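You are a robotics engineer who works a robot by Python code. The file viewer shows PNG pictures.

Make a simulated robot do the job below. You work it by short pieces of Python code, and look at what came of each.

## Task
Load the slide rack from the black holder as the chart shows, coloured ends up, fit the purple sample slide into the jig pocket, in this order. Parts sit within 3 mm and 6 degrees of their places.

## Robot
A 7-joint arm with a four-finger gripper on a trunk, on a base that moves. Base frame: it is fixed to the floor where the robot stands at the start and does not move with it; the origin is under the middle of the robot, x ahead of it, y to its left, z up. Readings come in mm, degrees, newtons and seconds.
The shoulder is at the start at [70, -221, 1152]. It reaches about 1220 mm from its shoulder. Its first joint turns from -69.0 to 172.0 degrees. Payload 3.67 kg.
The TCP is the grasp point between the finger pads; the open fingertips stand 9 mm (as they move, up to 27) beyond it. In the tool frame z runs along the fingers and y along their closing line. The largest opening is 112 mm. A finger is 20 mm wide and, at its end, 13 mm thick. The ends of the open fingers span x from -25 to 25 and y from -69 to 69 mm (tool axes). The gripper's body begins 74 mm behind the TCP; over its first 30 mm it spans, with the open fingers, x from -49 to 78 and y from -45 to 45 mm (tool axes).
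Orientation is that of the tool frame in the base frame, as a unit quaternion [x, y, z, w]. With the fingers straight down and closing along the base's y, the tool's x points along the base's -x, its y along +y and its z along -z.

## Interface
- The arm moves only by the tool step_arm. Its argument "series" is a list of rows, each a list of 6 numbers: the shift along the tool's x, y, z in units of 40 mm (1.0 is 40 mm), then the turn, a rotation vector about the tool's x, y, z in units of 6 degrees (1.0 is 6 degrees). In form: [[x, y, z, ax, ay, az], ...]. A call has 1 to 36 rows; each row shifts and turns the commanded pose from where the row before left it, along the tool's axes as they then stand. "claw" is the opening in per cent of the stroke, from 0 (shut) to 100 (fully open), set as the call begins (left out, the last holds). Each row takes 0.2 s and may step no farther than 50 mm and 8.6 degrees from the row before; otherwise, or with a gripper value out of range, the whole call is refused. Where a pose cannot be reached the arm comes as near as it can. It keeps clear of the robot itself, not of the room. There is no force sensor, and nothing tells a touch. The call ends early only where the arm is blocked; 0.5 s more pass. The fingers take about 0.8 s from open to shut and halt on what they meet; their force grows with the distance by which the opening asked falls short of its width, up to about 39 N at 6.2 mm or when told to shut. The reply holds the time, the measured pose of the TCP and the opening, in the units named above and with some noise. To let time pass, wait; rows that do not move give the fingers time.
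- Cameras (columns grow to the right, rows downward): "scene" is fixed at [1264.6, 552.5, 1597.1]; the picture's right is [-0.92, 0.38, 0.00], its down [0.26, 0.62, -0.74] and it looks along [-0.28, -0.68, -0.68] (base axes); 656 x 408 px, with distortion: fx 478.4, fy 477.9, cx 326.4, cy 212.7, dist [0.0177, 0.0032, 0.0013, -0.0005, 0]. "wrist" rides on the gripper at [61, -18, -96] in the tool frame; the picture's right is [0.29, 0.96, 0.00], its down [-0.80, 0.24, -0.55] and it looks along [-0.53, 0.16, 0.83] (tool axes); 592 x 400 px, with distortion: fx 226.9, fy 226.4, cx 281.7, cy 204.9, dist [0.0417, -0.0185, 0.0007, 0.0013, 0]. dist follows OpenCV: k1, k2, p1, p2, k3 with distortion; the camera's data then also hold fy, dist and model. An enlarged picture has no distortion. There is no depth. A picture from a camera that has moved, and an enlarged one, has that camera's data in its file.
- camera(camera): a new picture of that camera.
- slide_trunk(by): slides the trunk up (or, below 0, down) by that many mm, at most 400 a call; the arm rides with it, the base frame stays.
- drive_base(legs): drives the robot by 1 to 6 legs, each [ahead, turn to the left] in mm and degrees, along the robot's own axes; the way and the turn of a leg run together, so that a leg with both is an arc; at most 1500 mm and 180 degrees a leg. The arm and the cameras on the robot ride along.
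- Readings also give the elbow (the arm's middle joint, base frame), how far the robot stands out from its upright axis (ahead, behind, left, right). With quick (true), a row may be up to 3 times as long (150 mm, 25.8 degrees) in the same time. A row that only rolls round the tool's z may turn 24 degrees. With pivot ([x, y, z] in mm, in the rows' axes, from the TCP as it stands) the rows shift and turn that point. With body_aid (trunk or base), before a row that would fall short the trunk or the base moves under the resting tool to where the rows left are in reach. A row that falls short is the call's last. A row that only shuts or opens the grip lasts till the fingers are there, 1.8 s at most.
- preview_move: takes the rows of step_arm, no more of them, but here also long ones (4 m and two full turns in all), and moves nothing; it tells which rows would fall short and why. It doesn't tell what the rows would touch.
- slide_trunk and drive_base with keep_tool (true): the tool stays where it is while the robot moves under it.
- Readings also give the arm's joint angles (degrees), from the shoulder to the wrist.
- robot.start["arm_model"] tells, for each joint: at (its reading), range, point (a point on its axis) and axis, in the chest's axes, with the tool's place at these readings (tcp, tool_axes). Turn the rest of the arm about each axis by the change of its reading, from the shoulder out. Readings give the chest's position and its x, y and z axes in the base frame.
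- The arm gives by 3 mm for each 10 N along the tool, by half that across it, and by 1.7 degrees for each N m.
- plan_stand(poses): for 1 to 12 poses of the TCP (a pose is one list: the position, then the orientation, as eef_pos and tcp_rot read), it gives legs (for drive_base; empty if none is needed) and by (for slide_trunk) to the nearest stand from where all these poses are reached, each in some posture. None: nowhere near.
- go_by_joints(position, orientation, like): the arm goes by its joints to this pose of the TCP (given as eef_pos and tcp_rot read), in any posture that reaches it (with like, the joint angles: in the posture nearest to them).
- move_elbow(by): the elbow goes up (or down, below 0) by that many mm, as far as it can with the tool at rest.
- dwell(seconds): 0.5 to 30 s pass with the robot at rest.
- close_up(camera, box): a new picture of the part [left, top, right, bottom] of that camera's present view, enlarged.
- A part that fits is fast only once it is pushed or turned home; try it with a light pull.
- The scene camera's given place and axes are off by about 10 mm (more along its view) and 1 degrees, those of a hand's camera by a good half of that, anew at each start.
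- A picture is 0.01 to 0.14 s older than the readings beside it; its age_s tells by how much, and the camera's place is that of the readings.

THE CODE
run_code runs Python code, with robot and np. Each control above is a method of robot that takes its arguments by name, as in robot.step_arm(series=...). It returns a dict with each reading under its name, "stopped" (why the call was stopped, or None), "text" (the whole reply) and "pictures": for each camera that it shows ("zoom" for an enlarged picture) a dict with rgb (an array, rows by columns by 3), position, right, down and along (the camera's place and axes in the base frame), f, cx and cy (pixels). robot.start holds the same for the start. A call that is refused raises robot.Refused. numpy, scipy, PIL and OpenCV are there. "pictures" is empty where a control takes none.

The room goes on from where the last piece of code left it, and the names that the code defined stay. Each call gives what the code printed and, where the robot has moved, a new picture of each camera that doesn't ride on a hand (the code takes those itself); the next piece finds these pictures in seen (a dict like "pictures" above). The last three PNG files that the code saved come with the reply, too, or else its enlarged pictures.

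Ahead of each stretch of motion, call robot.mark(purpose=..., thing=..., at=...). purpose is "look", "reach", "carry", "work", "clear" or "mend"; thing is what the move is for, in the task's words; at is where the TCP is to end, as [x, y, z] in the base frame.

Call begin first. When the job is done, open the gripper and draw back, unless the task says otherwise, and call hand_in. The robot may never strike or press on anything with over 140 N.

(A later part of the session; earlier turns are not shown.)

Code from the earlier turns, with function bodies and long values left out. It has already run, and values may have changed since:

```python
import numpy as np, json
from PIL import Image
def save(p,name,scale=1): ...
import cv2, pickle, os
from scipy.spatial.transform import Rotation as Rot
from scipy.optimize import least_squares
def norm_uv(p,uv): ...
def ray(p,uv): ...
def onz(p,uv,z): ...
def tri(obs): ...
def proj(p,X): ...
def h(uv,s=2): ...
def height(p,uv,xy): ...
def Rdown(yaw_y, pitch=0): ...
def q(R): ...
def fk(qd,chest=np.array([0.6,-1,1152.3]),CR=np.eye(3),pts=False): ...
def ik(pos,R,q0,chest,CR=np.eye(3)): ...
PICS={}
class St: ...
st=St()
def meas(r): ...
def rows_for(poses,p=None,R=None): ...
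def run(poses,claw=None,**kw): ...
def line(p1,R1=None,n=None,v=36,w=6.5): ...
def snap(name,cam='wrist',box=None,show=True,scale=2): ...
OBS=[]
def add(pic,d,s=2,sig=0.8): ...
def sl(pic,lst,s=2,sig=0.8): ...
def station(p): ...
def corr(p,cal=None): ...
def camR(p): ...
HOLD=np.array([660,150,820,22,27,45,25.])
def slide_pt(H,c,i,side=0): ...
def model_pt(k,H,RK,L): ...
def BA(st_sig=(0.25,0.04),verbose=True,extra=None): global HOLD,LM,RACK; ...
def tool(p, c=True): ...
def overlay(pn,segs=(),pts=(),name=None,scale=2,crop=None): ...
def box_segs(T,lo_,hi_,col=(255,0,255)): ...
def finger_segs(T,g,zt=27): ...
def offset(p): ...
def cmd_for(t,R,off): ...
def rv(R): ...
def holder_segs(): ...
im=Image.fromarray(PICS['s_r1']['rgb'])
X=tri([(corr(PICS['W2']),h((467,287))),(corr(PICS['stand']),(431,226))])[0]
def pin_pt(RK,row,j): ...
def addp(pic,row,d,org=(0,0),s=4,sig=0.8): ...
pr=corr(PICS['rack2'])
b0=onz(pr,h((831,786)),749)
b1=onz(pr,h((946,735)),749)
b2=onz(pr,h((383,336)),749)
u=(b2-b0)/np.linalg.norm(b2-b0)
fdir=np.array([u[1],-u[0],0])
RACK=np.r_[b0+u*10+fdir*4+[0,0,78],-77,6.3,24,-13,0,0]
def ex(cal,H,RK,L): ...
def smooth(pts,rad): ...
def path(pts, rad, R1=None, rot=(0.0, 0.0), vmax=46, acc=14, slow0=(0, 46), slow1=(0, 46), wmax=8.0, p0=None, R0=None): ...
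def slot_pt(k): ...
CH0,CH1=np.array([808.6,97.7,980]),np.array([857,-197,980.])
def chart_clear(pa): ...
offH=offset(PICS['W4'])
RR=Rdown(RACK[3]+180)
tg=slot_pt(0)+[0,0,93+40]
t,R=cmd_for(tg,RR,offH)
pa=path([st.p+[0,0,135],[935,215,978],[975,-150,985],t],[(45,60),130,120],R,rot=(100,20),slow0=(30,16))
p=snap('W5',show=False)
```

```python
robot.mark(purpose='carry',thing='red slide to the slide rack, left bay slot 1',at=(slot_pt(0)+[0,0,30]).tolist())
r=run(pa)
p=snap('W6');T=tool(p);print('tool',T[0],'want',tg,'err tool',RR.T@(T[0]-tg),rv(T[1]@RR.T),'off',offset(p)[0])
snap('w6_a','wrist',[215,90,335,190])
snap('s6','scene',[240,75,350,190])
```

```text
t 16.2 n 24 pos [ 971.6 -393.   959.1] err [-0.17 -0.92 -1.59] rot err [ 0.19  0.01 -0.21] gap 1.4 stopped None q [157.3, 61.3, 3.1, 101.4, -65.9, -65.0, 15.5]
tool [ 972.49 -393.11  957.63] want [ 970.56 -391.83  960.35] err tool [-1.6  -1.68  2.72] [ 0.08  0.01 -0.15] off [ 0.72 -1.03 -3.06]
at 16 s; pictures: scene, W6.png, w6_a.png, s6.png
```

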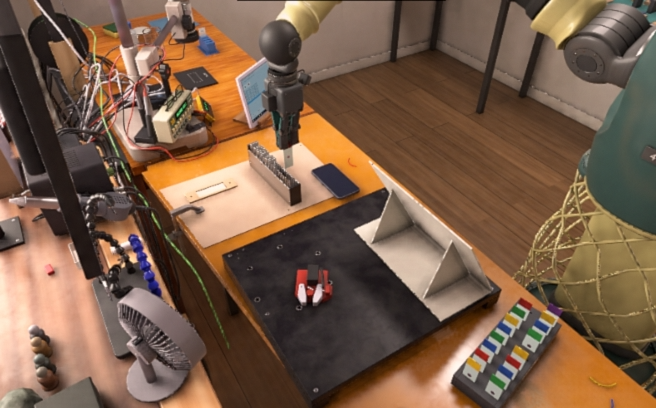

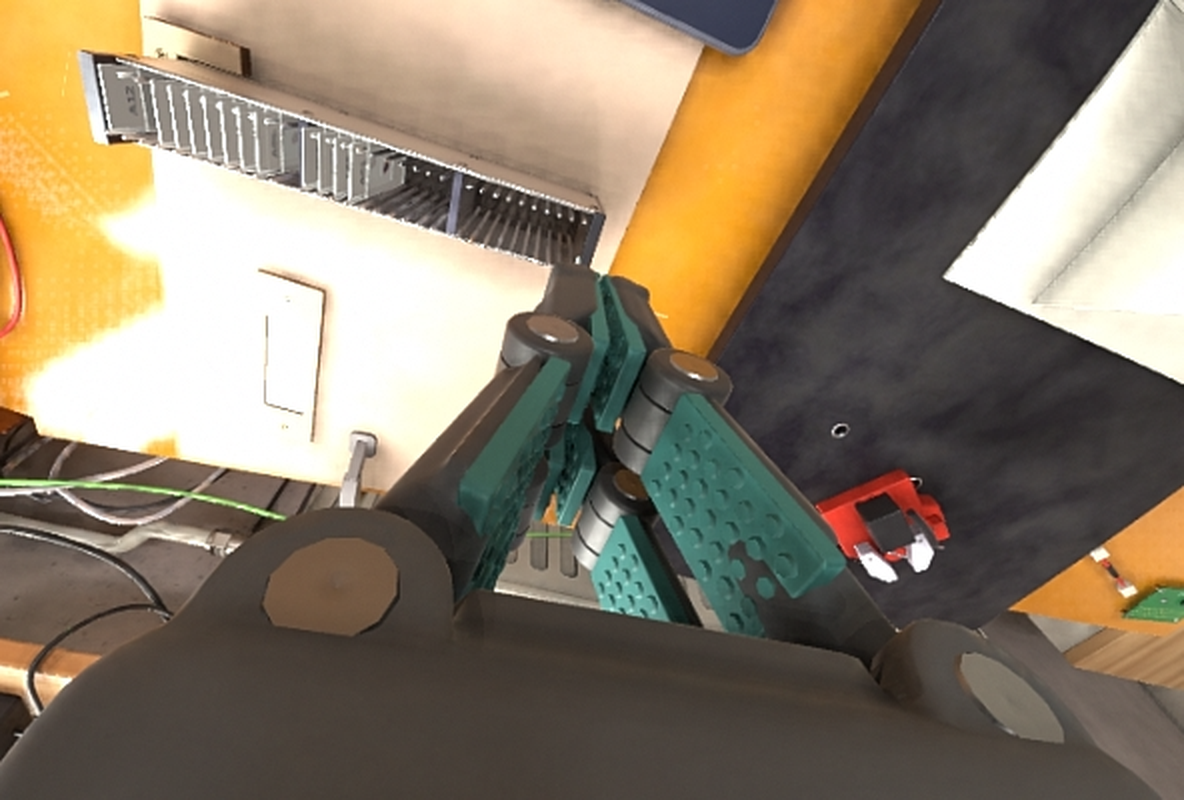

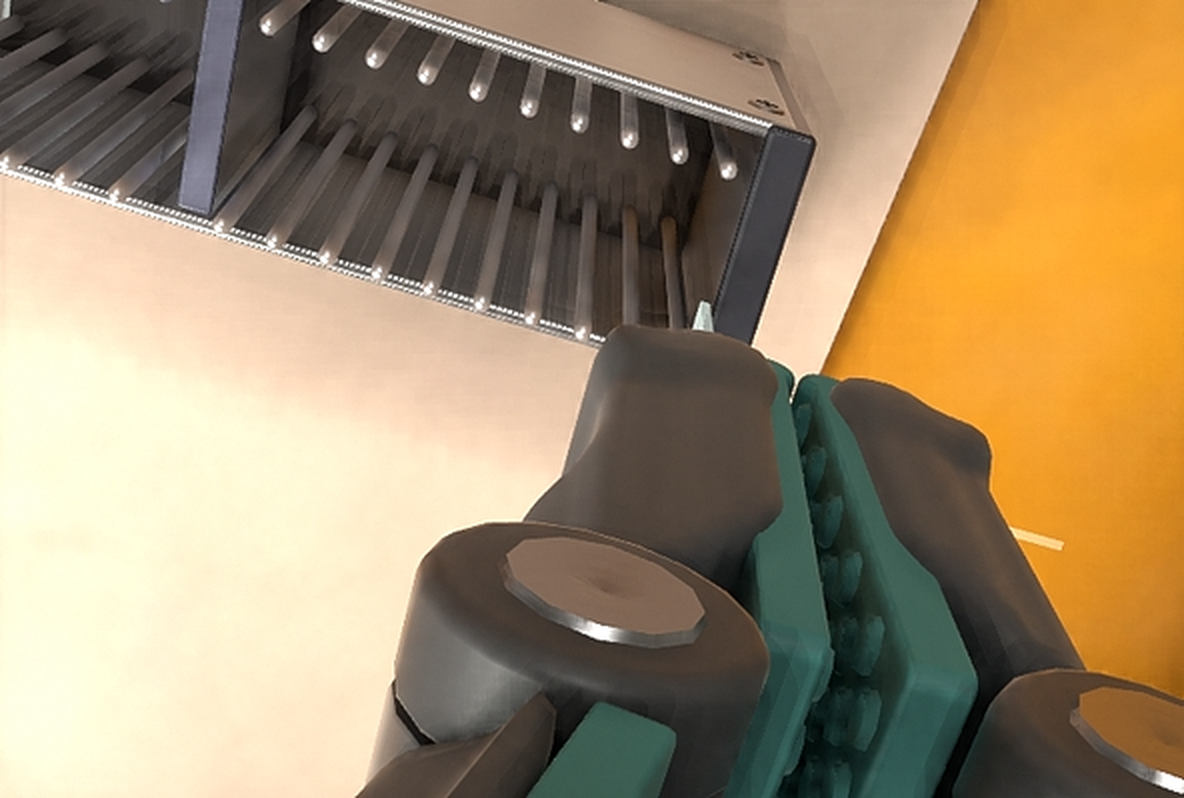

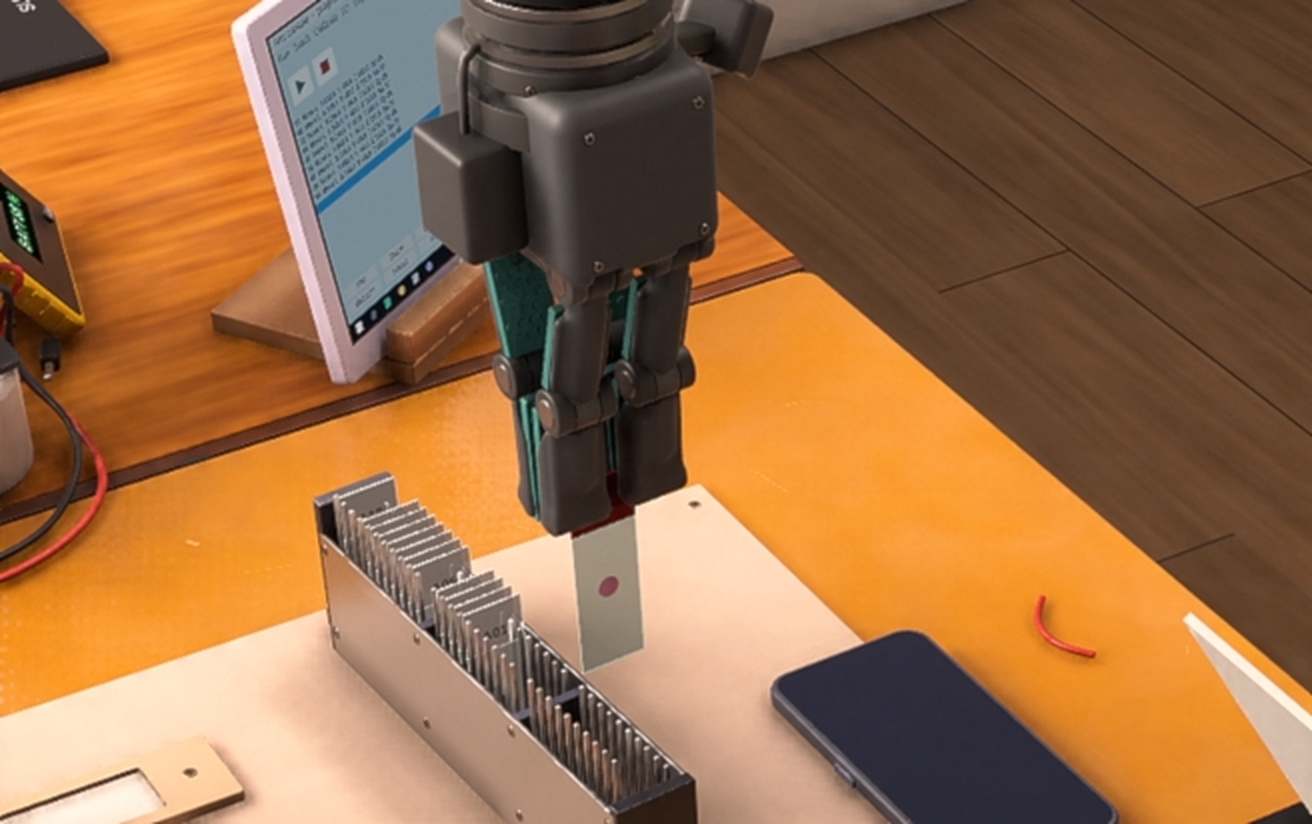

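```python
snap('w6_b','wrist',[213,80,311,146])
snap('w6_c','wrist',[130,50,228,116])
snap('w6_d','wrist',[35,15,133,81])
snap('w6_j','wrist',[100,125,200,230],show=False)
snap('s6_a','scene',[235,135,344,203],show=False)
snap('s6_b','scene',[235,85,344,153],show=False)
```

```text
at 16 s; pictures: w6_b.png, w6_c.png, w6_d.png
```

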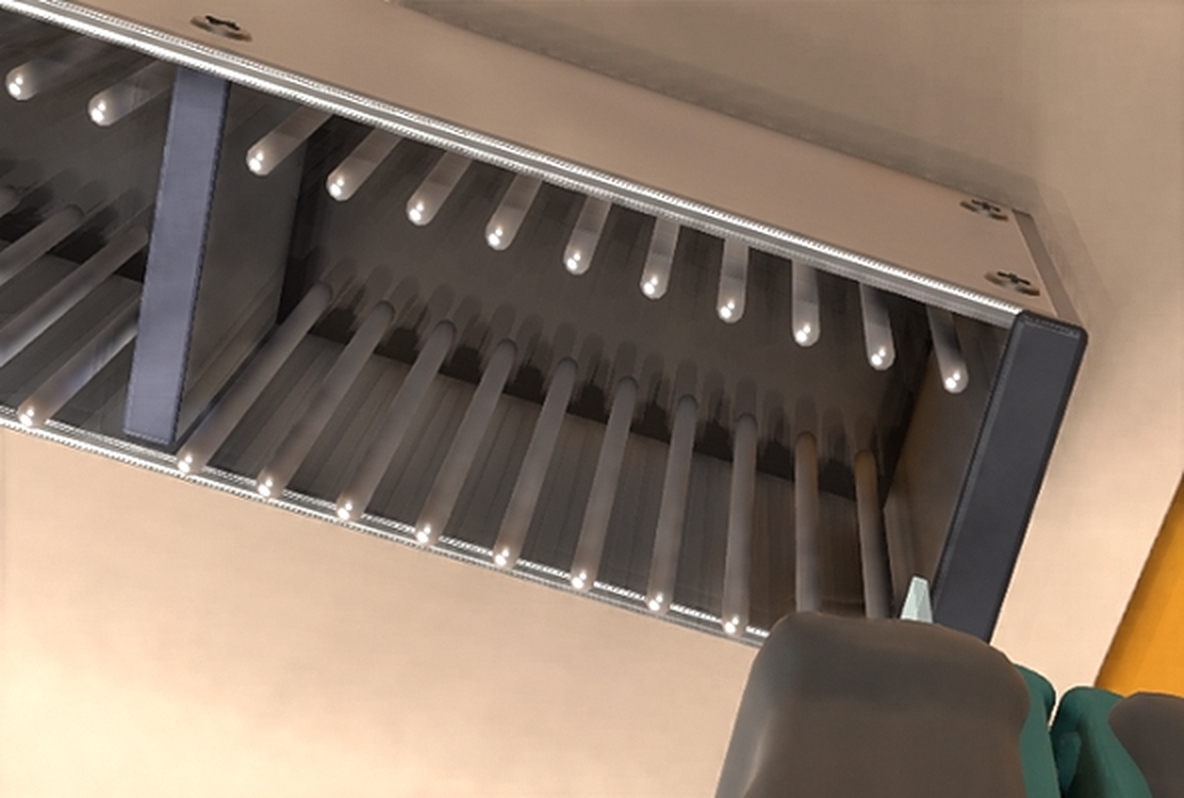

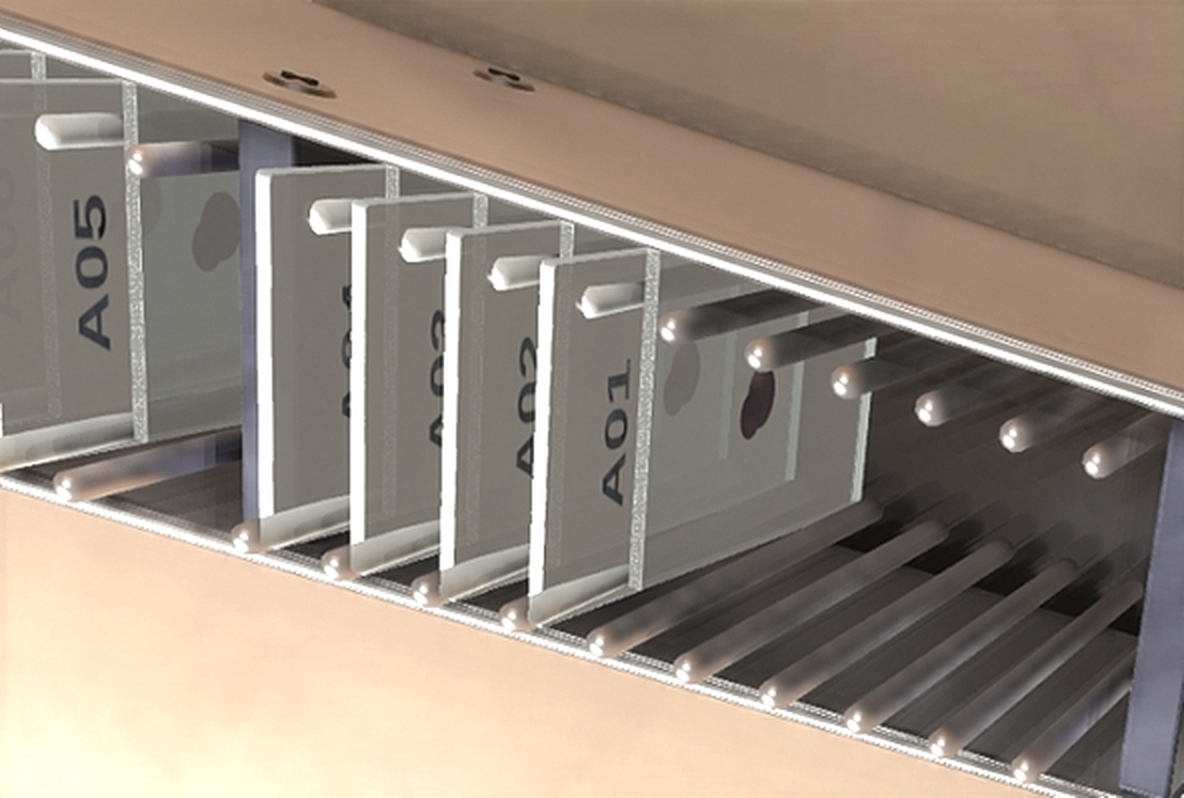

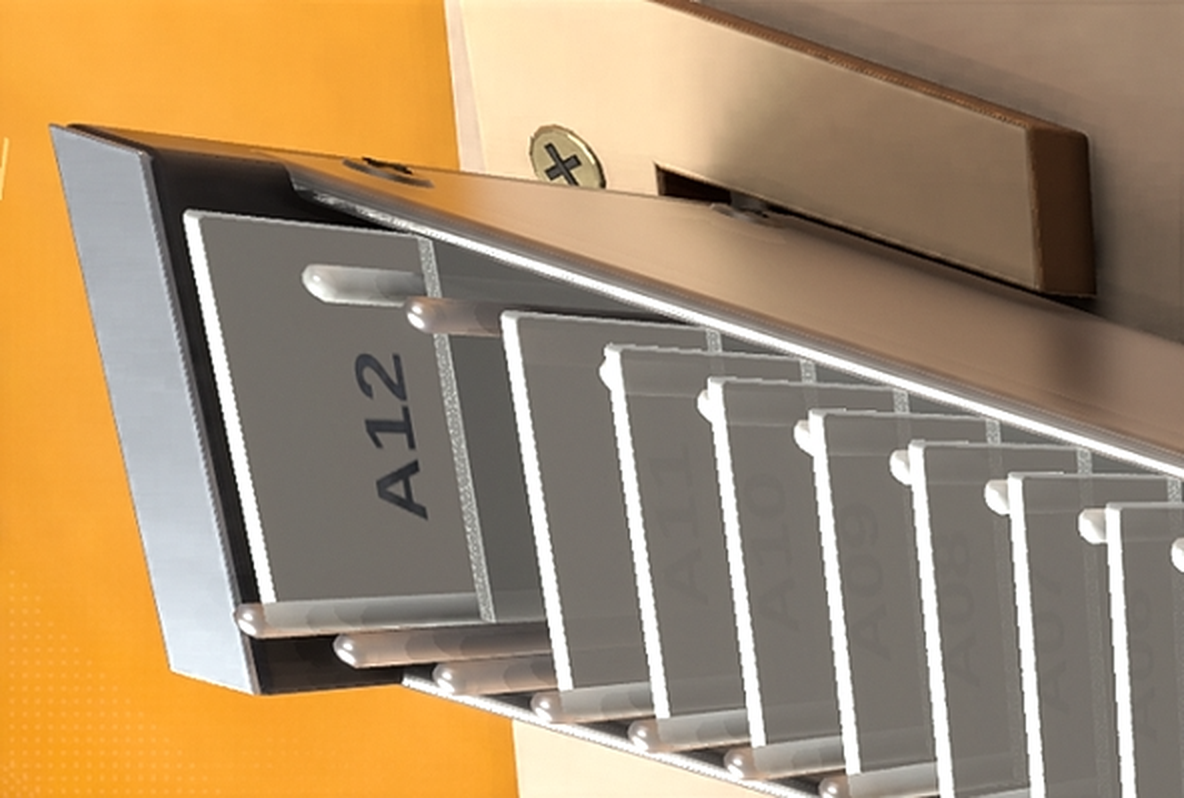

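```python
addp('w6_b',1,{0:(955,378),1:(881,355),2:(806,332),3:(731,308),4:(654,284),5:(577,260),6:(500,235),7:(421,210),8:(341,185),9:(261,160),11:(103,110),12:(21,84)},s=2)
addp('w6_b',0,{2:(734,624),3:(658,601),4:(582,579),5:(505,556),6:(427,533),7:(349,510),8:(269,486),9:(189,462),11:(30,414)},s=2,sig=1.2)
addp('w6_c',1,{11:(1097,462),12:(1015,435),13:(931,408),14:(847,381),15:(761,354),16:(674,326),22:(141,161)},s=2)
addp('w6_c',0,{11:(1026,769),12:(943,745),13:(858,720),14:(773,695),15:(688,669),16:(602,643),17:(515,616),18:(428,590),19:(338,564),20:(247,538),22:(69,486)},s=2,sig=1.2)
addp('w6_d',1,{31:(321,283),30:(423,314)},s=2,sig=1.2)
addp('w6_d',0,{31:(254,620),30:(353,650),29:(452,678),28:(549,707),27:(646,735),26:(742,764)},s=2,sig=1.2)
add('w6_c',{'A01f':(548,261),'A01b':(535,623),'A04f':(264,172)},2,1.2);add('w6_b',{'wLf':(1087,333)},2,1.5);add('w6_d',{'wRf':(50,125),'wRb':(170,668),'A12f':(191,212),'A11f':(510,313)},2,1.5)
for k,uv in {'A01f':(745,438),'A01b':(553,512),'A04f':(656,358),'wRf':(298,22),'wRb':(52,113),'A12f':(322,43),'A11f':(402,121)}.items(): OBS.append(('s_r1',k,h(uv,4)+(120,30),0.8))
OBS.append(('s_r1','wLf',h((776,587),4)+(260,150),0.8))
D=BA()
save(PICS['w6_j'],'a.png',2);save(PICS['s6_a'],'b.png',2);save(PICS['s6_b'],'c.png',2)
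```

```text
cost 480.1094628251864 n 566
w [-4.05  1.52  0.47  0.26  0.19  0.85] [0.49 2.17 3.17 0.08 0.07 0.1 ]
s [-1.04 -3.96 36.43  0.59  0.02  0.67] [1.62 3.26 2.71 0.09 0.09 0.08]
odo [-1.08  0.32  0.3  -0.05 -0.09 -0.14]
H [656.35 135.97 826.15  21.79  26.05  46.13  24.86] [0.54 0.46 3.82 0.1  0.05 0.09 0.06]
RACK [ 974.47 -387.61  829.26  -77.91    6.33   20.66  -11.91   -0.64    4.36] [0.56 0.65 3.81 0.11 0.02 0.07 0.13 0.1  0.25]
st (np.float64(540.4), np.float64(-72.7), np.float64(1166.2)) [ 0.13 -0.03  0.04 -0.02 -0.03 -0.02]
st (np.float64(548.8), np.float64(-203.3), np.float64(1166.2)) [-0.15  0.03  0.03 -0.    0.01  0.02]
st (np.float64(694.3), np.float64(269.6), np.float64(999.5)) [-0.18 -0.01  0.07 -0.01  0.04 -0.03]
st (np.float64(696.5), np.float64(267.3), np.float64(939.6)) [ 0.16  0.01  0.01  0.   -0.01  0.  ]
st (np.float64(732.2), np.float64(100.4), np.float64(1166.4)) [-0.03  0.02 -0.15 -0.03 -0.01 -0.01]
st (np.float64(916.9), np.float64(-424.1), np.float64(1053.6)) [ 0.07 -0.02 -0.01  0.2   0.03  0.04]
{'w2_a': 0.56, 'w2_b': 0.52, 'w2_c': 0.53, 's_h1': 0.49, 's_h2': 0.38, 'h1': 0.29, 'w1_h': 0.71, 'w1_c': 0.52, 'w2_d': 0.38, 'w0_2': 0.2, 'stand': 0.05, 'rack': 0.4, 'w1_r': 0.53, 'jig': 0.22, 'w3_a': 0.51, 'w3_b': 0.41, 'sg3': 1.32, 'w4_b': 0.38, 'w4_a': 0.4, 's_r1': 1.65, 'w6_b': 0.58, 'w6_c': 8.91, 'w6_d': 2.69}
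{'hFR': [875.6, 200.3, 777.1], 'hNL': [619.5, 194.3, 776.7], 'hNR': [652.8, 111.0, 776.5], 'js1': [1098.7, -539.8, 752.9], 'js2': [1208.4, -522.7, 753.4], 'ps1': [987.1, -370.5, 749.4], 'sc1': [697.5, 74.2, 792.6], 'sc2': [724.8, -112.8, 792.3], 'sc3': [752.7, -296.4, 791.1], 'A01b': [996.4, -490.5, 829.9], 'A01f': [972.7, -495.7, 829.7], 'A04f': [976.7, -514.0, 829.8], 'A11f': [988.3, -568.0, 831.0], 'A12f': [992.0, -585.8, 831.6], 'wLf': [946.4, -383.9, 813.9], 'wRb': [1023.9, -590.2, 827.3], 'wRf': [992.3, -596.1, 828.2]}
at 16 s; pictures: a.png, b.png, c.png
```

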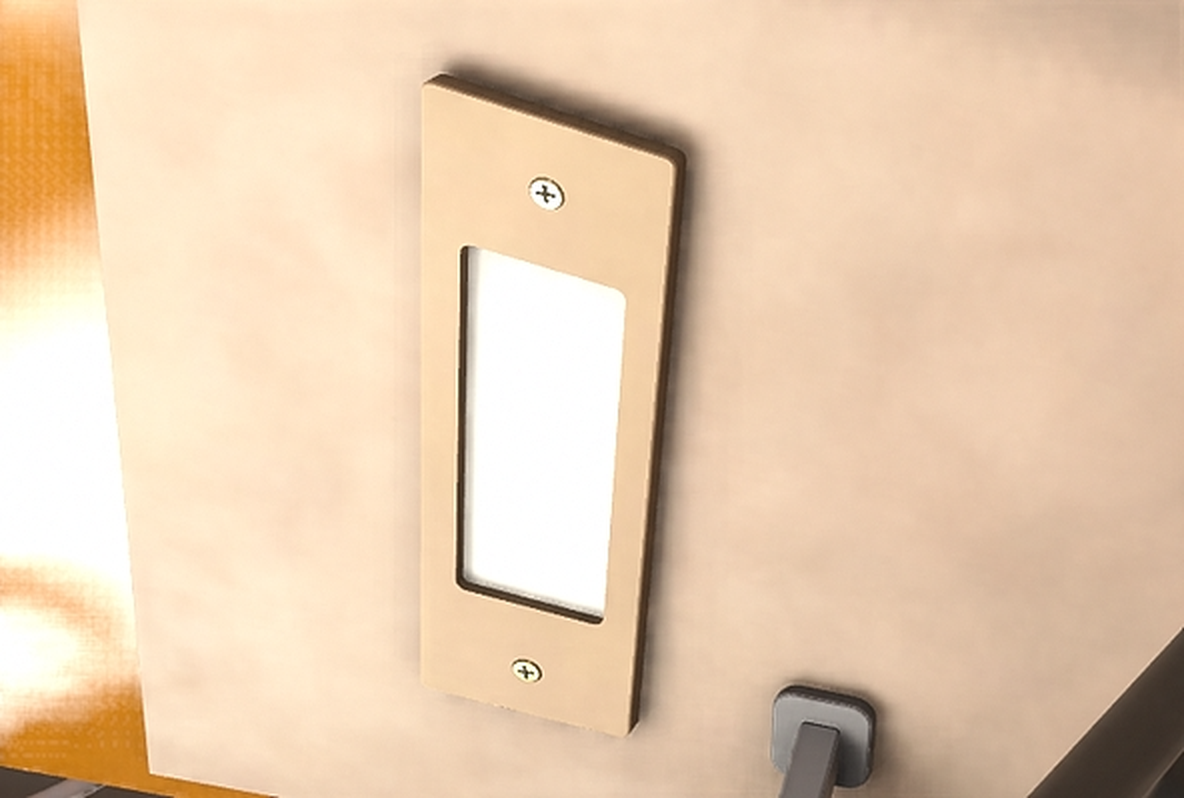

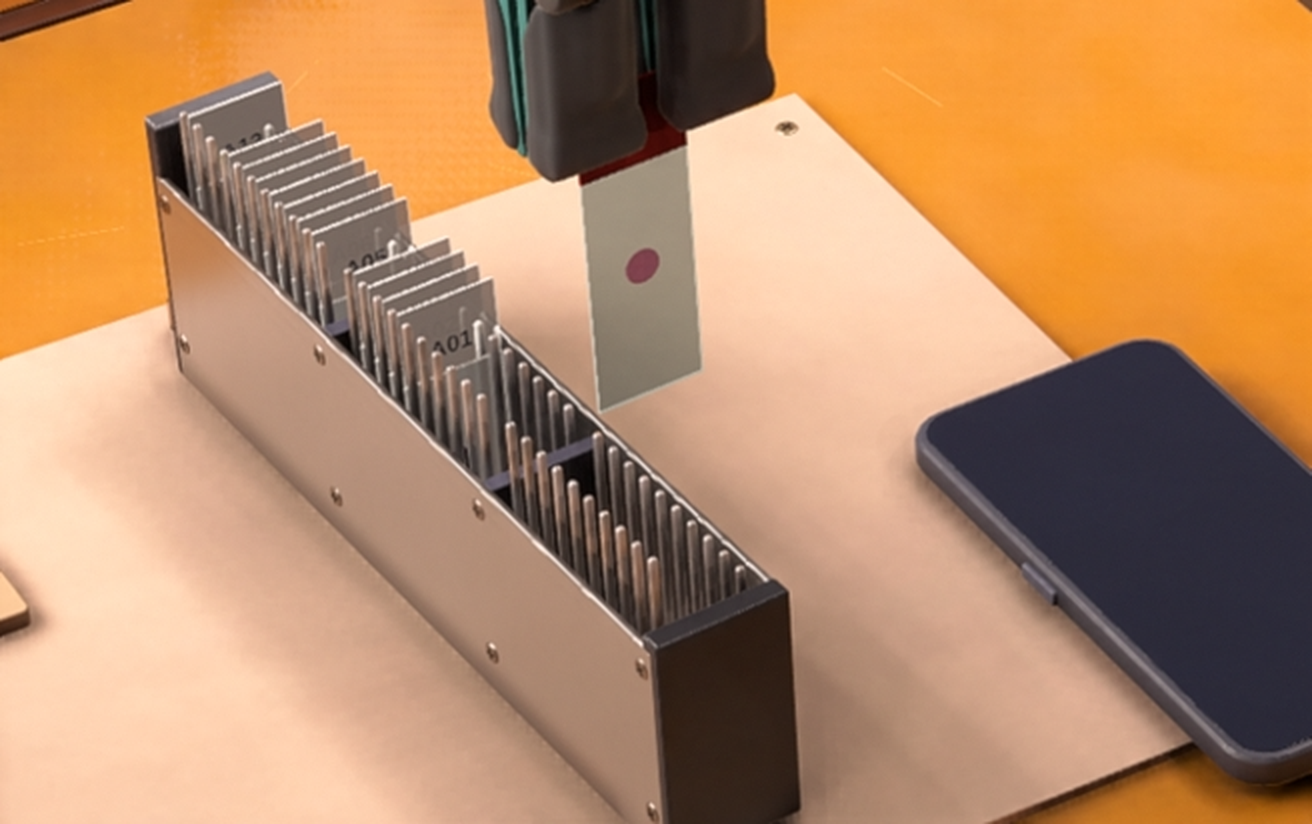

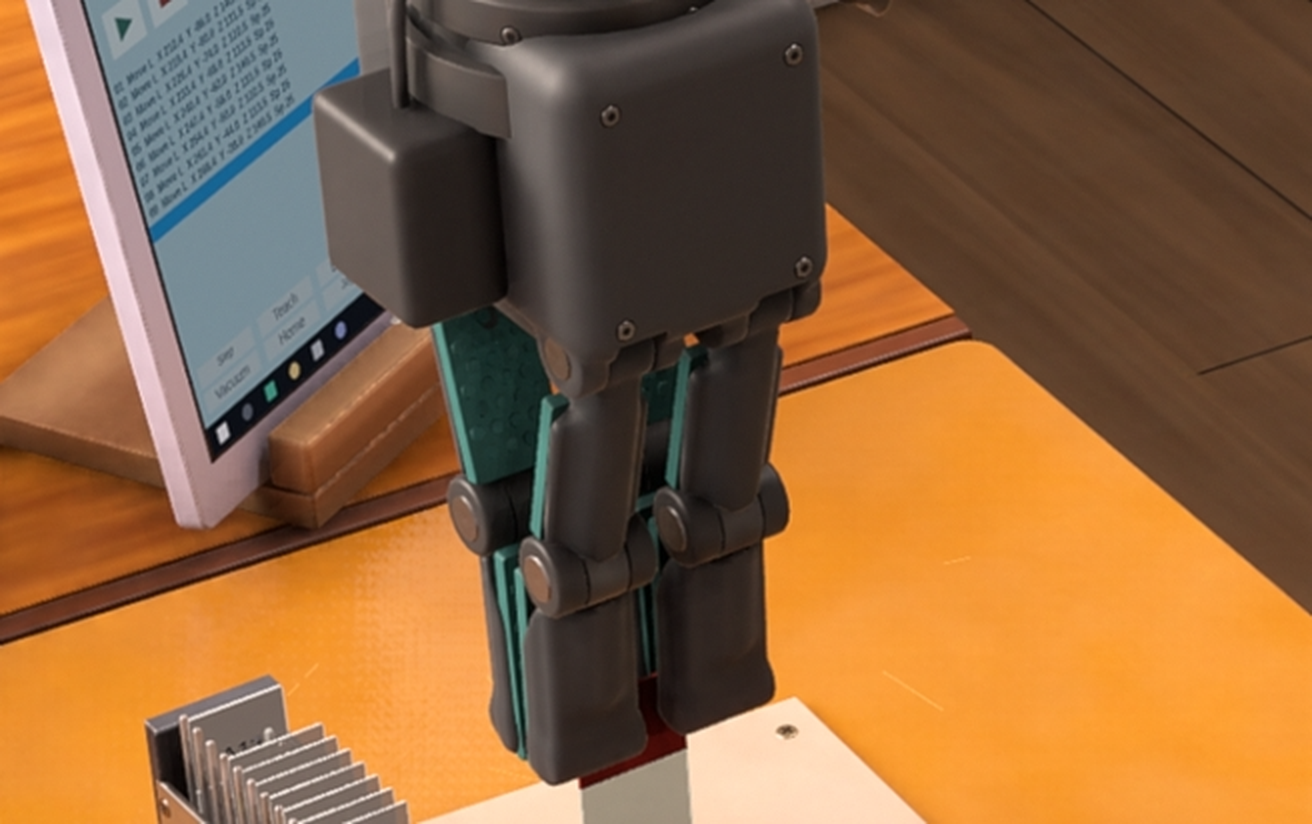

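```python
OBS=[(o[0],('p',o[1][1],o[1][2]+1),o[2],o[3]) if (o[0]=='w6_d' and isinstance(o[1],tuple)) else o for o in OBS]
add('w6_j',{'js1':(546,193),'js2':(526,671)})
RACK[7:]=0
D=BA()
for k in('w6_b','w6_c','w6_d'): print(k,D[k].round(1).tolist())
```

```text
cost 64.98083642777138 n 570
w [-4.07  2.62  0.92  0.36  0.21  0.55] [0.47 2.19 3.21 0.07 0.07 0.08]
s [ 0.49 -3.31 38.22  0.53 -0.12  0.4 ] [1.49 3.15 2.69 0.07 0.08 0.06]
odo [ 0.69 -0.02  0.34 -0.01 -0.04  0.01]
H [657.35 135.19 826.82  22.08  25.98  45.98  24.79] [0.49 0.44 3.87 0.09 0.04 0.09 0.06]
RACK [ 976.16 -387.97  825.94  -77.52    6.4    21.03  -12.06   -0.36   -0.3 ] [0.52 0.48 3.87 0.09 0.01 0.06 0.1  0.08 0.11]
st (np.float64(540.4), np.float64(-72.7), np.float64(1166.2)) [ 0.08 -0.13 -0.06 -0.04 -0.01 -0.01]
st (np.float64(548.8), np.float64(-203.3), np.float64(1166.2)) [-0.07  0.13  0.14  0.04  0.    0.01]
st (np.float64(694.3), np.float64(269.6), np.float64(999.5)) [-0.11  0.03  0.17  0.    0.01 -0.04]
st (np.float64(696.5), np.float64(267.3), np.float64(939.6)) [ 0.09 -0.03 -0.01  0.   -0.01  0.  ]
st (np.float64(732.2), np.float64(100.4), np.float64(1166.4)) [-0.04  0.08 -0.29 -0.01 -0.01  0.01]
st (np.float64(916.9), np.float64(-424.1), np.float64(1053.6)) [ 0.05 -0.08  0.02 -0.    0.01  0.02]
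{'w2_a': 0.53, 'w2_b': 0.5, 'w2_c': 0.51, 's_h1': 0.51, 's_h2': 0.37, 'h1': 0.27, 'w1_h': 0.68, 'w1_c': 0.24, 'w2_d': 0.27, 'w0_2': 0.17, 'stand': 0.12, 'rack': 0.25, 'w1_r': 0.55, 'jig': 0.48, 'w3_a': 0.45, 'w3_b': 0.31, 'sg3': 1.19, 'w4_b': 0.4, 'w4_a': 0.37, 's_r1': 0.16, 'w6_b': 0.31, 'w6_c': 0.49, 'w6_d': 0.39, 'w6_j': 0.33}
{'hFR': [875.7, 200.4, 777.8], 'hNL': [620.2, 193.1, 777.5], 'hNR': [653.9, 110.4, 777.5], 'js1': [1102.4, -532.6, 755.2], 'js2': [1211.3, -515.5, 755.2], 'ps1': [990.1, -366.4, 750.6], 'sc1': [698.7, 73.7, 793.6], 'sc2': [727.6, -111.7, 793.1], 'sc3': [756.4, -294.3, 792.3], 'A01b': [999.1, -492.4, 826.1], 'A01f': [975.1, -497.9, 825.6], 'A04f': [979.4, -516.7, 825.5], 'A11f': [991.7, -572.6, 825.9], 'A12f': [995.7, -591.0, 826.3], 'wLf': [947.8, -384.4, 810.9], 'wRb': [1027.7, -594.3, 823.4], 'wRf': [996.0, -601.6, 823.1]}
w6_b [[0.4, 0.3], [0.2, 0.1], [0.2, -0.3], [-0.1, -0.2], [0.1, -0.3], [0.0, -0.5], [-0.4, -0.3], [-0.2, -0.2], [0.0, -0.2], [-0.1, -0.4], [-0.1, -0.4], [-0.4, -0.4], [0.5, -0.3], [0.6, -0.0], [0.4, -0.4], [0.3, -0.3], [0.3, -0.3], [-0.1, -0.5], [0.2, -0.3], [0.1, -0.1], [0.6, 0.4], [-0.3, 0.2]]
w6_c [[0.3, 0.0], [-0.2, 0.4], [-0.2, 0.7], [-0.5, 0.8], [-0.3, 0.8], [-0.1, 1.1], [-0.2, -0.6], [-0.2, 0.4], [-0.3, 0.0], [0.3, 0.1], [0.4, 0.1], [0.1, 0.4], [-0.2, 0.6], [-0.3, 1.1], [-0.9, 1.1], [-0.5, 0.9], [0.0, 0.6], [-0.2, 0.1], [0.1, -0.1], [0.1, -0.1], [0.1, -0.1]]
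w6_d [[1.2, -0.7], [0.1, -0.5], [-0.1, -0.5], [0.2, -0.7], [0.0, -0.1], [0.3, -0.2], [0.0, 0.1], [-0.2, -0.3], [0.2, -0.1], [0.4, -0.3], [-0.1, 0.1], [-0.2, 0.2]]
at 16 s; pictures: none, as the robot has not moved
```

```python
def rack_frame(k):
    return slot_pt(k),Rdown(RACK[3]+180)
T=tool(PICS['W6'])
X,e=tri([(corr(PICS['w6_b']),h((919,578))),(corr(PICS['s6_a']),h((702,371.5)))]);print('front corner',X,e,'tool',T[1].T@(X-T[0]))
def on_tool_plane(pn,uv,T,y=0):
    o,d=ray(corr(PICS[pn]),uv);o=T[1].T@(o-T[0]);d=T[1].T@d;return o+d*(y-o[1])/d[1]
yb=(T[1].T@(X-T[0]))[1]
for uv in [(702,371.5),(601,411.5)]: print(on_tool_plane('s6_a',h(uv),T,yb))
for uv in [(686,146),(582,185)]: print(on_tool_plane('s6_a',h(uv),T,0.6))
S,RR=rack_frame(0);print('corner in slot frame',RR.T@(X-S),'rot',rv(RR.T@T[1]))
overlay('s6_b',finger_segs(T,1.4),name='a.png')
overlay('w6_a',finger_segs(T,1.4)+box_segs(T,(-12.5,-.6,17.5),(12.5,.6,92.5),(0,255,0)),name='b.png')
T5=tool(PICS['W5']);print('slide top at grasp, tool frame',T5[1].T@(slide_pt(HOLD,1,4)-T5[0]), rv(Rdown(HOLD[3]).T@T5[1]))
```

```text
front corner [ 960.3  -395.46  865.18] [0.09550587767592059, 0.09550587767585297] tool [12.41  0.3  92.47]
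[12.52  0.3  92.52]
[-11.9    0.3   92.07]
[12.11  0.6  36.51]
[-12.2    0.6   36.06]
corner in slot frame [  6.59  -0.69 -39.23] rot [-0.08  0.01 -0.13]
slide top at grasp, tool frame [ 0.05 -0.85 16.81] [-0.27 -0.23  0.1 ]
at 16 s; pictures: a.png, b.png
```

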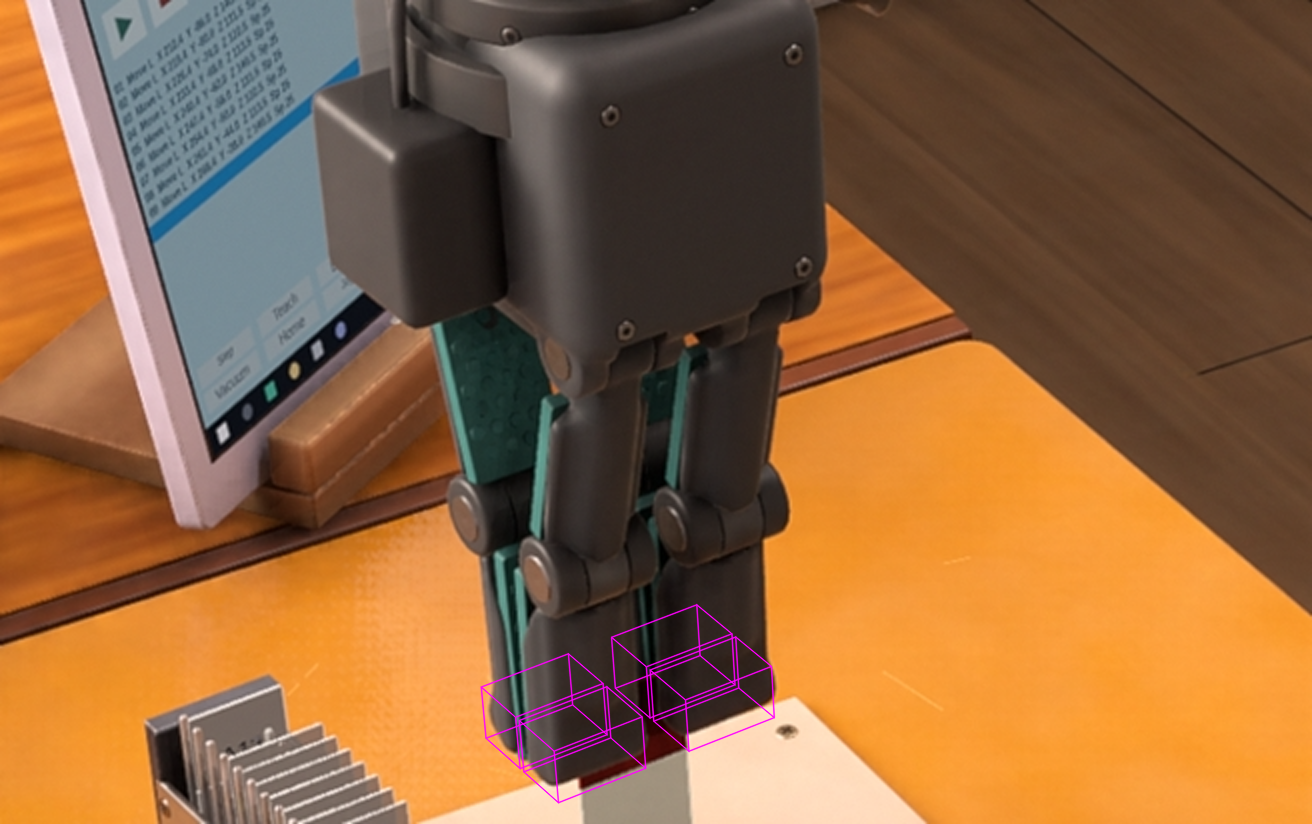

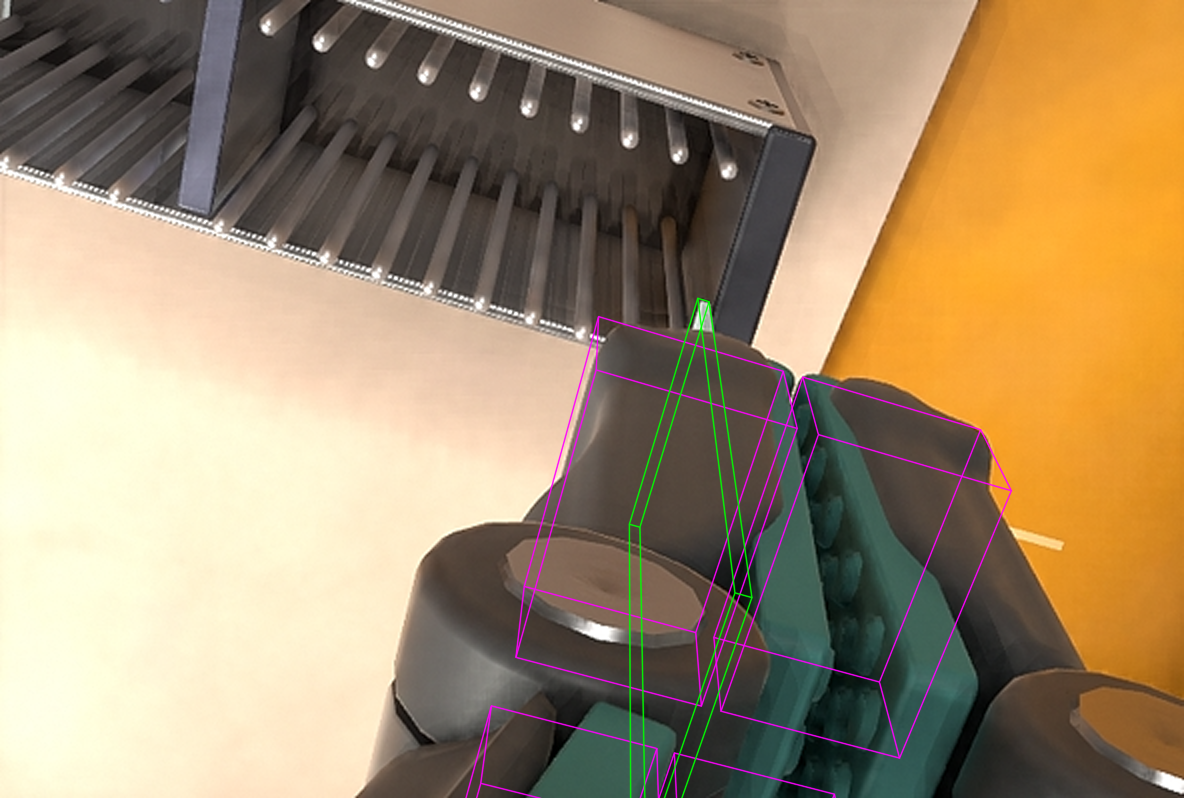

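```python
offR=offset(PICS['W6'])
GB=np.array([0.3,0.3,92.3])   # slide's lower edge centre in the tool frame
def tcp_for(k,hgt,gb,dx=0.3):
    S,RR=rack_frame(k);return S+RR@np.array([dx,0,-hgt])-RR@gb,RR
def comp(items,name):
    ims=[Image.open(i) if isinstance(i,str) else i for i in items]
    W=sum(i.width for i in ims);H=max(i.height for i in ims);o=Image.new('RGB',(W,H));x=0
    for i in ims: o.paste(i,(x,0));x+=i.width
    o.save(name)
def ov(pn,segs=(),pts=(),center=None,size=(500,500),scale=3):
    p=corr(PICS[pn]);im=cv2.resize(np.ascontiguousarray(p['rgb']),None,fx=scale,fy=scale,interpolation=cv2.INTER_CUBIC)
    def pf(X): return (proj(p,X)[0]+.5)*scale-.5
    def px(X): return tuple(int(round(v*16)) for v in pf(X))
    for s in segs: cv2.line(im,px(s[0]),px(s[1]),s[2] if len(s)>2 else (255,0,255),1,cv2.LINE_AA,4)
    for X in pts: cv2.circle(im,px(X),40,(0,255,255),1,cv2.LINE_AA,4)
    im=Image.fromarray(im)
    if center is not None:
        c=pf(center);x0,y0=int(c[0]-size[0]/2),int(c[1]-size[1]/2);im=im.crop((x0,y0,x0+size[0],y0+size[1]));PICS[pn]['crop']=(x0,y0,scale)
    return im
def sbox(X,w=109,hh=68):
    c=proj(corr(PICS['S0']),X)[0];x0=np.clip(c[0]-w/2,0,656-w);y0=np.clip(c[1]-hh/2,0,408-hh);return [x0,y0,x0+w,y0+hh]
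PINS=[j for j in range(33) if j not in(10,21)]
def rack_check(tag,k,gb):
    p=snap('w'+tag,'wrist',[240,98,338,164],show=False);T=tool(p);S,RR=rack_frame(k)
    B=T[0]+T[1]@gb
    print('lower edge in slot frame',RR.T@(B-S),'rot',rv(RR.T@T[1]),'off',offset(p)[0])
    snap('s'+tag,'scene',sbox(S+[0,0,15]),show=False)
    c=lambda x,y,z: T[0]+T[1]@(gb+[x,y,z])
    g=(0,255,0)
    segs=[(c(-12.4,0,0),c(12.4,0,0),g),(c(12.4,0,0),c(12.4,0,-20),g),(c(-12.4,0,0),c(-12.4,0,-20),g)]
    pts=[pin_pt(RACK,r_,j) for r_ in(0,1) for j in PINS if abs(j-k-.5)<4]
    comp([ov('w'+tag,[(c(12.4,-.6,0),c(12.4,.6,0),g),(c(12.4,.6,0),c(12.4,.6,-20),g)],pts,c(12.4,0,0),(450,450)),ov('s'+tag,segs,pts,B,(450,450),4)],'chk.png')
    return p
t,R=cmd_for(*tcp_for(0,5.2,GB),offR)
robot.mark(purpose='carry',thing='red slide to the slide rack, left bay slot 1',at=(slot_pt(0)+[0,0,30]).tolist())
r=run(line(t,R,n=4))
p=rack_check('7',0,GB)
```

```text
t 17.5 n 4 pos [ 966.1 -391.6  925.7] err [ 0.19  0.96 -0.8 ] rot err [ 0.38  0.05 -0.08] gap 1.4 stopped None q [154.9, 62.1, 2.9, 102.2, -67.6, -62.2, 16.6]
lower edge in slot frame [-0.6  -0.   -6.28] rot [-0.12 -0.08 -0.03] off [ 1.53 -1.12 -1.97]
at 17 s; pictures: scene, chk.png
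```

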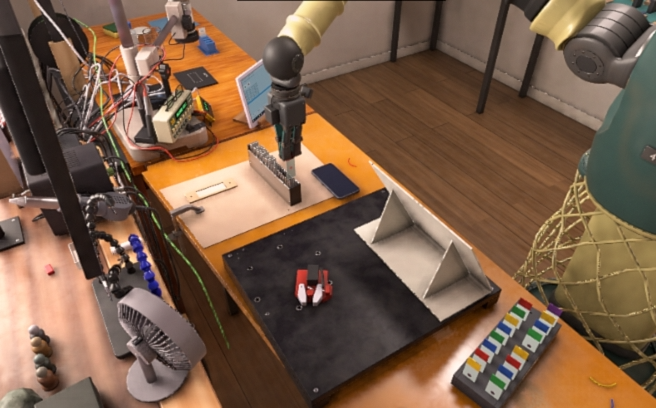

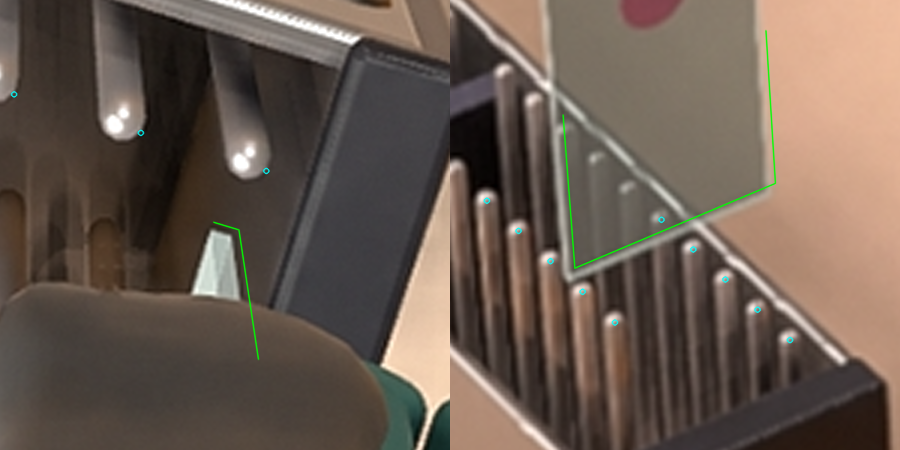

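```python
print(PICS['w7']['position'],PICS['w7']['age_s'],PICS['s7']['age_s'])
p=rack_check('7b',0,GB);print(p['position'],p['age_s'])
```

```text
[ 911.7 -424.7 1020.4] 0.019 0.083
lower edge in slot frame [-0.6  -0.   -6.28] rot [-0.12 -0.08 -0.03] off [ 1.53 -1.12 -1.97]
[ 911.7 -424.7 1020.4] 0.019
at 17 s; pictures: chk.png
```

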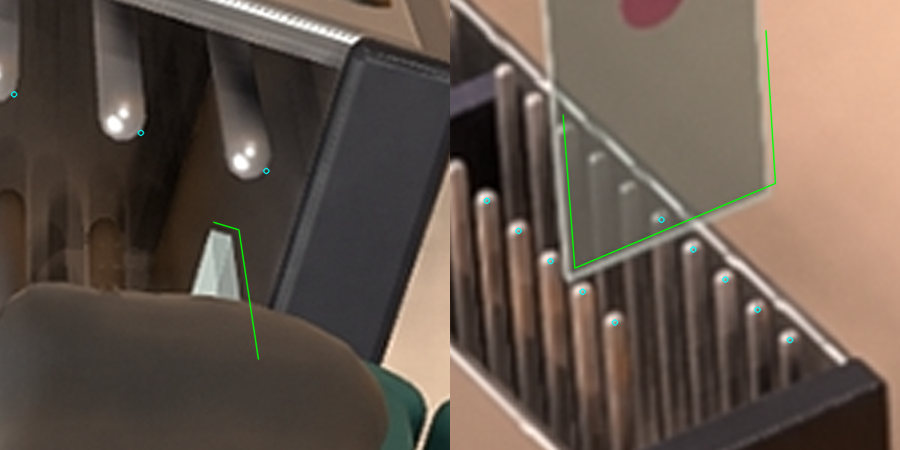

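```python
from scipy import ndimage as ndi
def det_pin(p,uv,rad=13):
    g=p['rgb'].astype(float).min(2);x,y=int(round(uv[0])),int(round(uv[1]))
    if x<rad+5 or y<rad+5 or x>g.shape[1]-rad-6 or y>g.shape[0]-rad-6: return None
    d=ndi.gaussian_filter(g,2.0)-ndi.gaussian_filter(g,6)
    w=d[y-rad:y+rad+1,x-rad:x+rad+1];j,i=np.unravel_index(w.argmax(),w.shape)
    if w.max()<35 or min(i,j)==0 or max(i,j)==2*rad: return None
    cy,cx=y-rad+j,x-rad+i;s=np.clip(d[cy-4:cy+5,cx-4:cx+5]-0.5*w.max(),0,None);yy,xx=np.mgrid[-4:5,-4:5]
    return np.array([cx+(s*xx).sum()/s.sum(),cy+(s*yy).sum()/s.sum()])
p=corr(PICS['w6_b'])
dd=[det_pin(p,proj(p,pin_pt(RACK,1,j))[0])-proj(p,pin_pt(RACK,1,j))[0] for j in range(0,7)];print(np.array(dd))
def det_tip(p,uv,rad=22):
    a=p['rgb'].astype(float);x,y=int(round(uv[0])),int(round(uv[1]));w=a[y-rad:y+rad+1,x-rad:x+rad+1]
    m=(w[...,1]-w[...,0]>3)&(w[...,1]>125)&(np.abs(w[...,1]-w[...,2])<25)
    lab,n=ndi.label(ndi.binary_opening(m,np.ones((2,2))))
    if n==0: return None
    sc=[((lab==i)[rad-6:rad+16,rad-9:rad+9]).sum() for i in range(1,n+1)];M=lab==1+int(np.argmax(sc))
    ys,xs=np.nonzero(M);y0=ys.min();rows=[r_ for r_ in range(y0+1,y0+4)]
    cx=np.mean([xs[ys==r_].mean() for r_ in rows if (ys==r_).any()])
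    return np.array([x-rad+cx+0.3,y-rad+y0+0.2])
print(det_tip(PICS['w6_b'],h((919,578))),h((919,578)))
def det_dot(p,uv,rad=22):
    a=p['rgb'].astype(float);x,y=int(round(uv[0])),int(round(uv[1]));w=a[max(0,y-rad):y+rad+1,x-rad:x+rad+1]
    s=np.clip((np.minimum(w[...,0],w[...,2]+25)-w[...,1]-5)/25,0,1)*(w[...,2]-w[...,1]>0)
    lab,n=ndi.label(s>0.3)
    if n==0: return None
    i=1+int(np.argmax([(lab==i).sum() for i in range(1,n+1)]));s=s*ndi.binary_dilation(lab==i)
    if s.sum()<60: return None
    yy,xx=np.mgrid[:s.shape[0],:s.shape[1]];return np.array([x-rad+(s*xx).sum()/s.sum(),max(0,y-rad)+(s*yy).sum()/s.sum()])
T=tool(PICS['W6']);dot=det_dot(PICS['s6_a'],h((642,266)));print(dot,on_tool_plane('s6_a',dot,T,0.9)-GB)
```

```text
[[-1.78  1.23]
 [-1.58  1.14]
 [-1.76  1.2 ]
 [-1.92  1.33]
 [-1.81  1.37]
 [-1.86  1.28]
 [-2.03  1.47]]
[459.3 289.2] [459.25 288.75]
[320.78 132.6 ] [ -0.42   0.6  -31.95]
at 17 s; pictures: none, as the robot has not moved
```

```python
def with_delta(p,T,d):
    # wrist picture p (corrected) with the tool moved by d (mm, deg; tool axes, about the TCP)
    dR=T[1]@Rot.from_rotvec(np.radians(d[3:])).as_matrix()@T[1].T;T2=(T[0]+T[1]@d[:3],dR@T[1])
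    o=dict(p);o['position']=T2[0]+dR@(p['position']-T[0]);o['_R']=dR@camR(p);return o,T2
def draw(pimg,marks,center,size=(450,450),scale=3):
    im=cv2.resize(np.ascontiguousarray(pimg),None,fx=scale,fy=scale,interpolation=cv2.INTER_CUBIC)
    f=lambda uv: tuple(int(round(v*16)) for v in (np.array(uv)+.5)*scale-.5)
    for m in marks:
        if m[0]=='c': cv2.circle(im,f(m[1]),int(m[3]*16) if len(m)>3 else 40,m[2],1,cv2.LINE_AA,4)
        else: cv2.line(im,f(m[1]),f(m[2]),m[3],1,cv2.LINE_AA,4)
    c=(np.array(center)+.5)*scale-.5;x0,y0=int(c[0]-size[0]/2),int(c[1]-size[1]/2)
    return Image.fromarray(im).crop((x0,y0,x0+size[0],y0+size[1]))
PINOFF=np.array([-1.8,1.25])
def measure(tag,k,gb0,take=True,use_tip=True,use_dot=True,tip=None,pins=None,gsig=(0.8,0.8,0.8)):
    S,RR=rack_frame(k)
    if take:
        snap('w'+tag,'wrist',[240,98,338,164],show=False);snap('s'+tag,'scene',sbox(S+[0,0,25]),show=False)
    pw,ps=corr(PICS['w'+tag]),corr(PICS['s'+tag]);T=tool(PICS['w'+tag],False)
    po=[]
    if pins is None:
        for j in PINS:
            if abs(j-k-.5)<5:
                uv=proj(pw,pin_pt(RACK,1,j))[0]+PINOFF;d=det_pin(pw,uv)
                if d is not None: po.append((j,d-PINOFF,d-uv))
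        if po:
            med=np.median([o[2] for o in po],axis=0);po=[o for o in po if np.linalg.norm(o[2]-med)<2.2]
    else: po=[(j,np.array(uv,float),0) for j,uv in pins.items()]
    def sp(T2,gb,ty,x,z,y=0): return T2[0]+T2[1]@(gb+[x+z*np.radians(ty),y+gb[1]*z/70,z-x*np.radians(ty)])
    if use_tip and tip is None: tip=det_tip(pw,proj(pw,sp(T,gb0,0,12.35,0))[0])
    dot=det_dot(ps,proj(ps,sp(T,gb0,0,-0.2,-32.05,0.6))[0]) if use_dot else None
    def f(x):
        p2,T2=with_delta(pw,T,x[:6]);gb=x[6:9];r=[x[:6]/[.6,.6,.6,.12,.12,.12],(gb-gb0)/gsig,[x[9]/0.4]]
        for j,uv,_ in po: r.append((proj(p2,pin_pt(RACK,1,j))[0]-uv)/0.8)
        if tip is not None: r.append((proj(p2,sp(T2,gb,x[9],12.35,0))[0]-tip)/0.8)
        if dot is not None: r.append((proj(ps,sp(T2,gb,x[9],-0.2,-32.05,0.6))[0]-dot)/0.4)
        return np.concatenate(r)
    s=least_squares(f,np.r_[np.zeros(6),gb0,0]);x=s.x;p2,T2=with_delta(pw,T,x[:6]);gb=x[6:9]
    B=T2[0]+T2[1]@gb;e=RR.T@(B-S);cmd=PICS['w'+tag]['cmd'];off=(T2[0]-cmd[0],T2[1]@cmd[1].T)
    print(f'pins {[o[0] for o in po]} tip {tip} dot {dot} cost {s.cost:.1f} delta {x[:6]} gb {gb} tilt {x[9]:.2f}\n  edge in slot frame {e} rot {rv(RR.T@T2[1])} off {off[0]} {rv(off[1])}')
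    G=(0,255,0);C=(0,255,255);M=(255,0,255);P=lambda p,*a: proj(p,sp(T2,gb,x[9],*a))[0]
    mw=[('c',proj(p2,pin_pt(RACK,1,j))[0],M if j in(k,k+1) else C) for j in PINS if abs(j-k-.5)<5]+[('c',P(p2,12.35,0),G)]
    mw.append(('l',proj(p2,S+RR@[12.35,0,-8])[0],proj(p2,S+RR@[12.35,0,15])[0],(255,255,0)))
    ms=[('c',proj(ps,pin_pt(RACK,r_,j))[0],M) for r_ in (0,1) for j in(k,k+1)]+[('l',P(ps,-12.35,0),P(ps,12.35,0),G),('l',P(ps,12.35,0),P(ps,12.35,-25),G),('l',P(ps,-12.35,0),P(ps,-12.35,-25),G),('c',P(ps,-0.2,-32.05,0.6),G)]
    comp([draw(pw['rgb'],mw,P(p2,12.35,0)+[-15,-15],(420,380),2.5),draw(ps['rgb'],ms,P(ps,0,-8),(330,380),3)],'chk.png')
    return dict(T=T2,gb=gb,e=e,off=off,cost=s.cost,npins=len(po),tip=tip,dot=dot,tilt=x[9])
GB=np.array([0.1,0.3,92.4])
m=measure('7',0,GB,take=False,gsig=(.2,.2,.2))
```

```text
pins [0, 1, 2, 3, 4, 5] tip [296.13 181.2 ] dot [321.93 164.95] cost 4.4 delta [-0.58  0.88  0.48 -0.1   0.02  0.02] gb [-0.08  0.2  92.44] tilt 0.49
  edge in slot frame [-1.52  0.94 -5.67] rot [-0.23 -0.06 -0.02] off [ 1.91 -0.14 -2.45] [ 0.27  0.   -0.21]
at 17 s; pictures: chk.png
```

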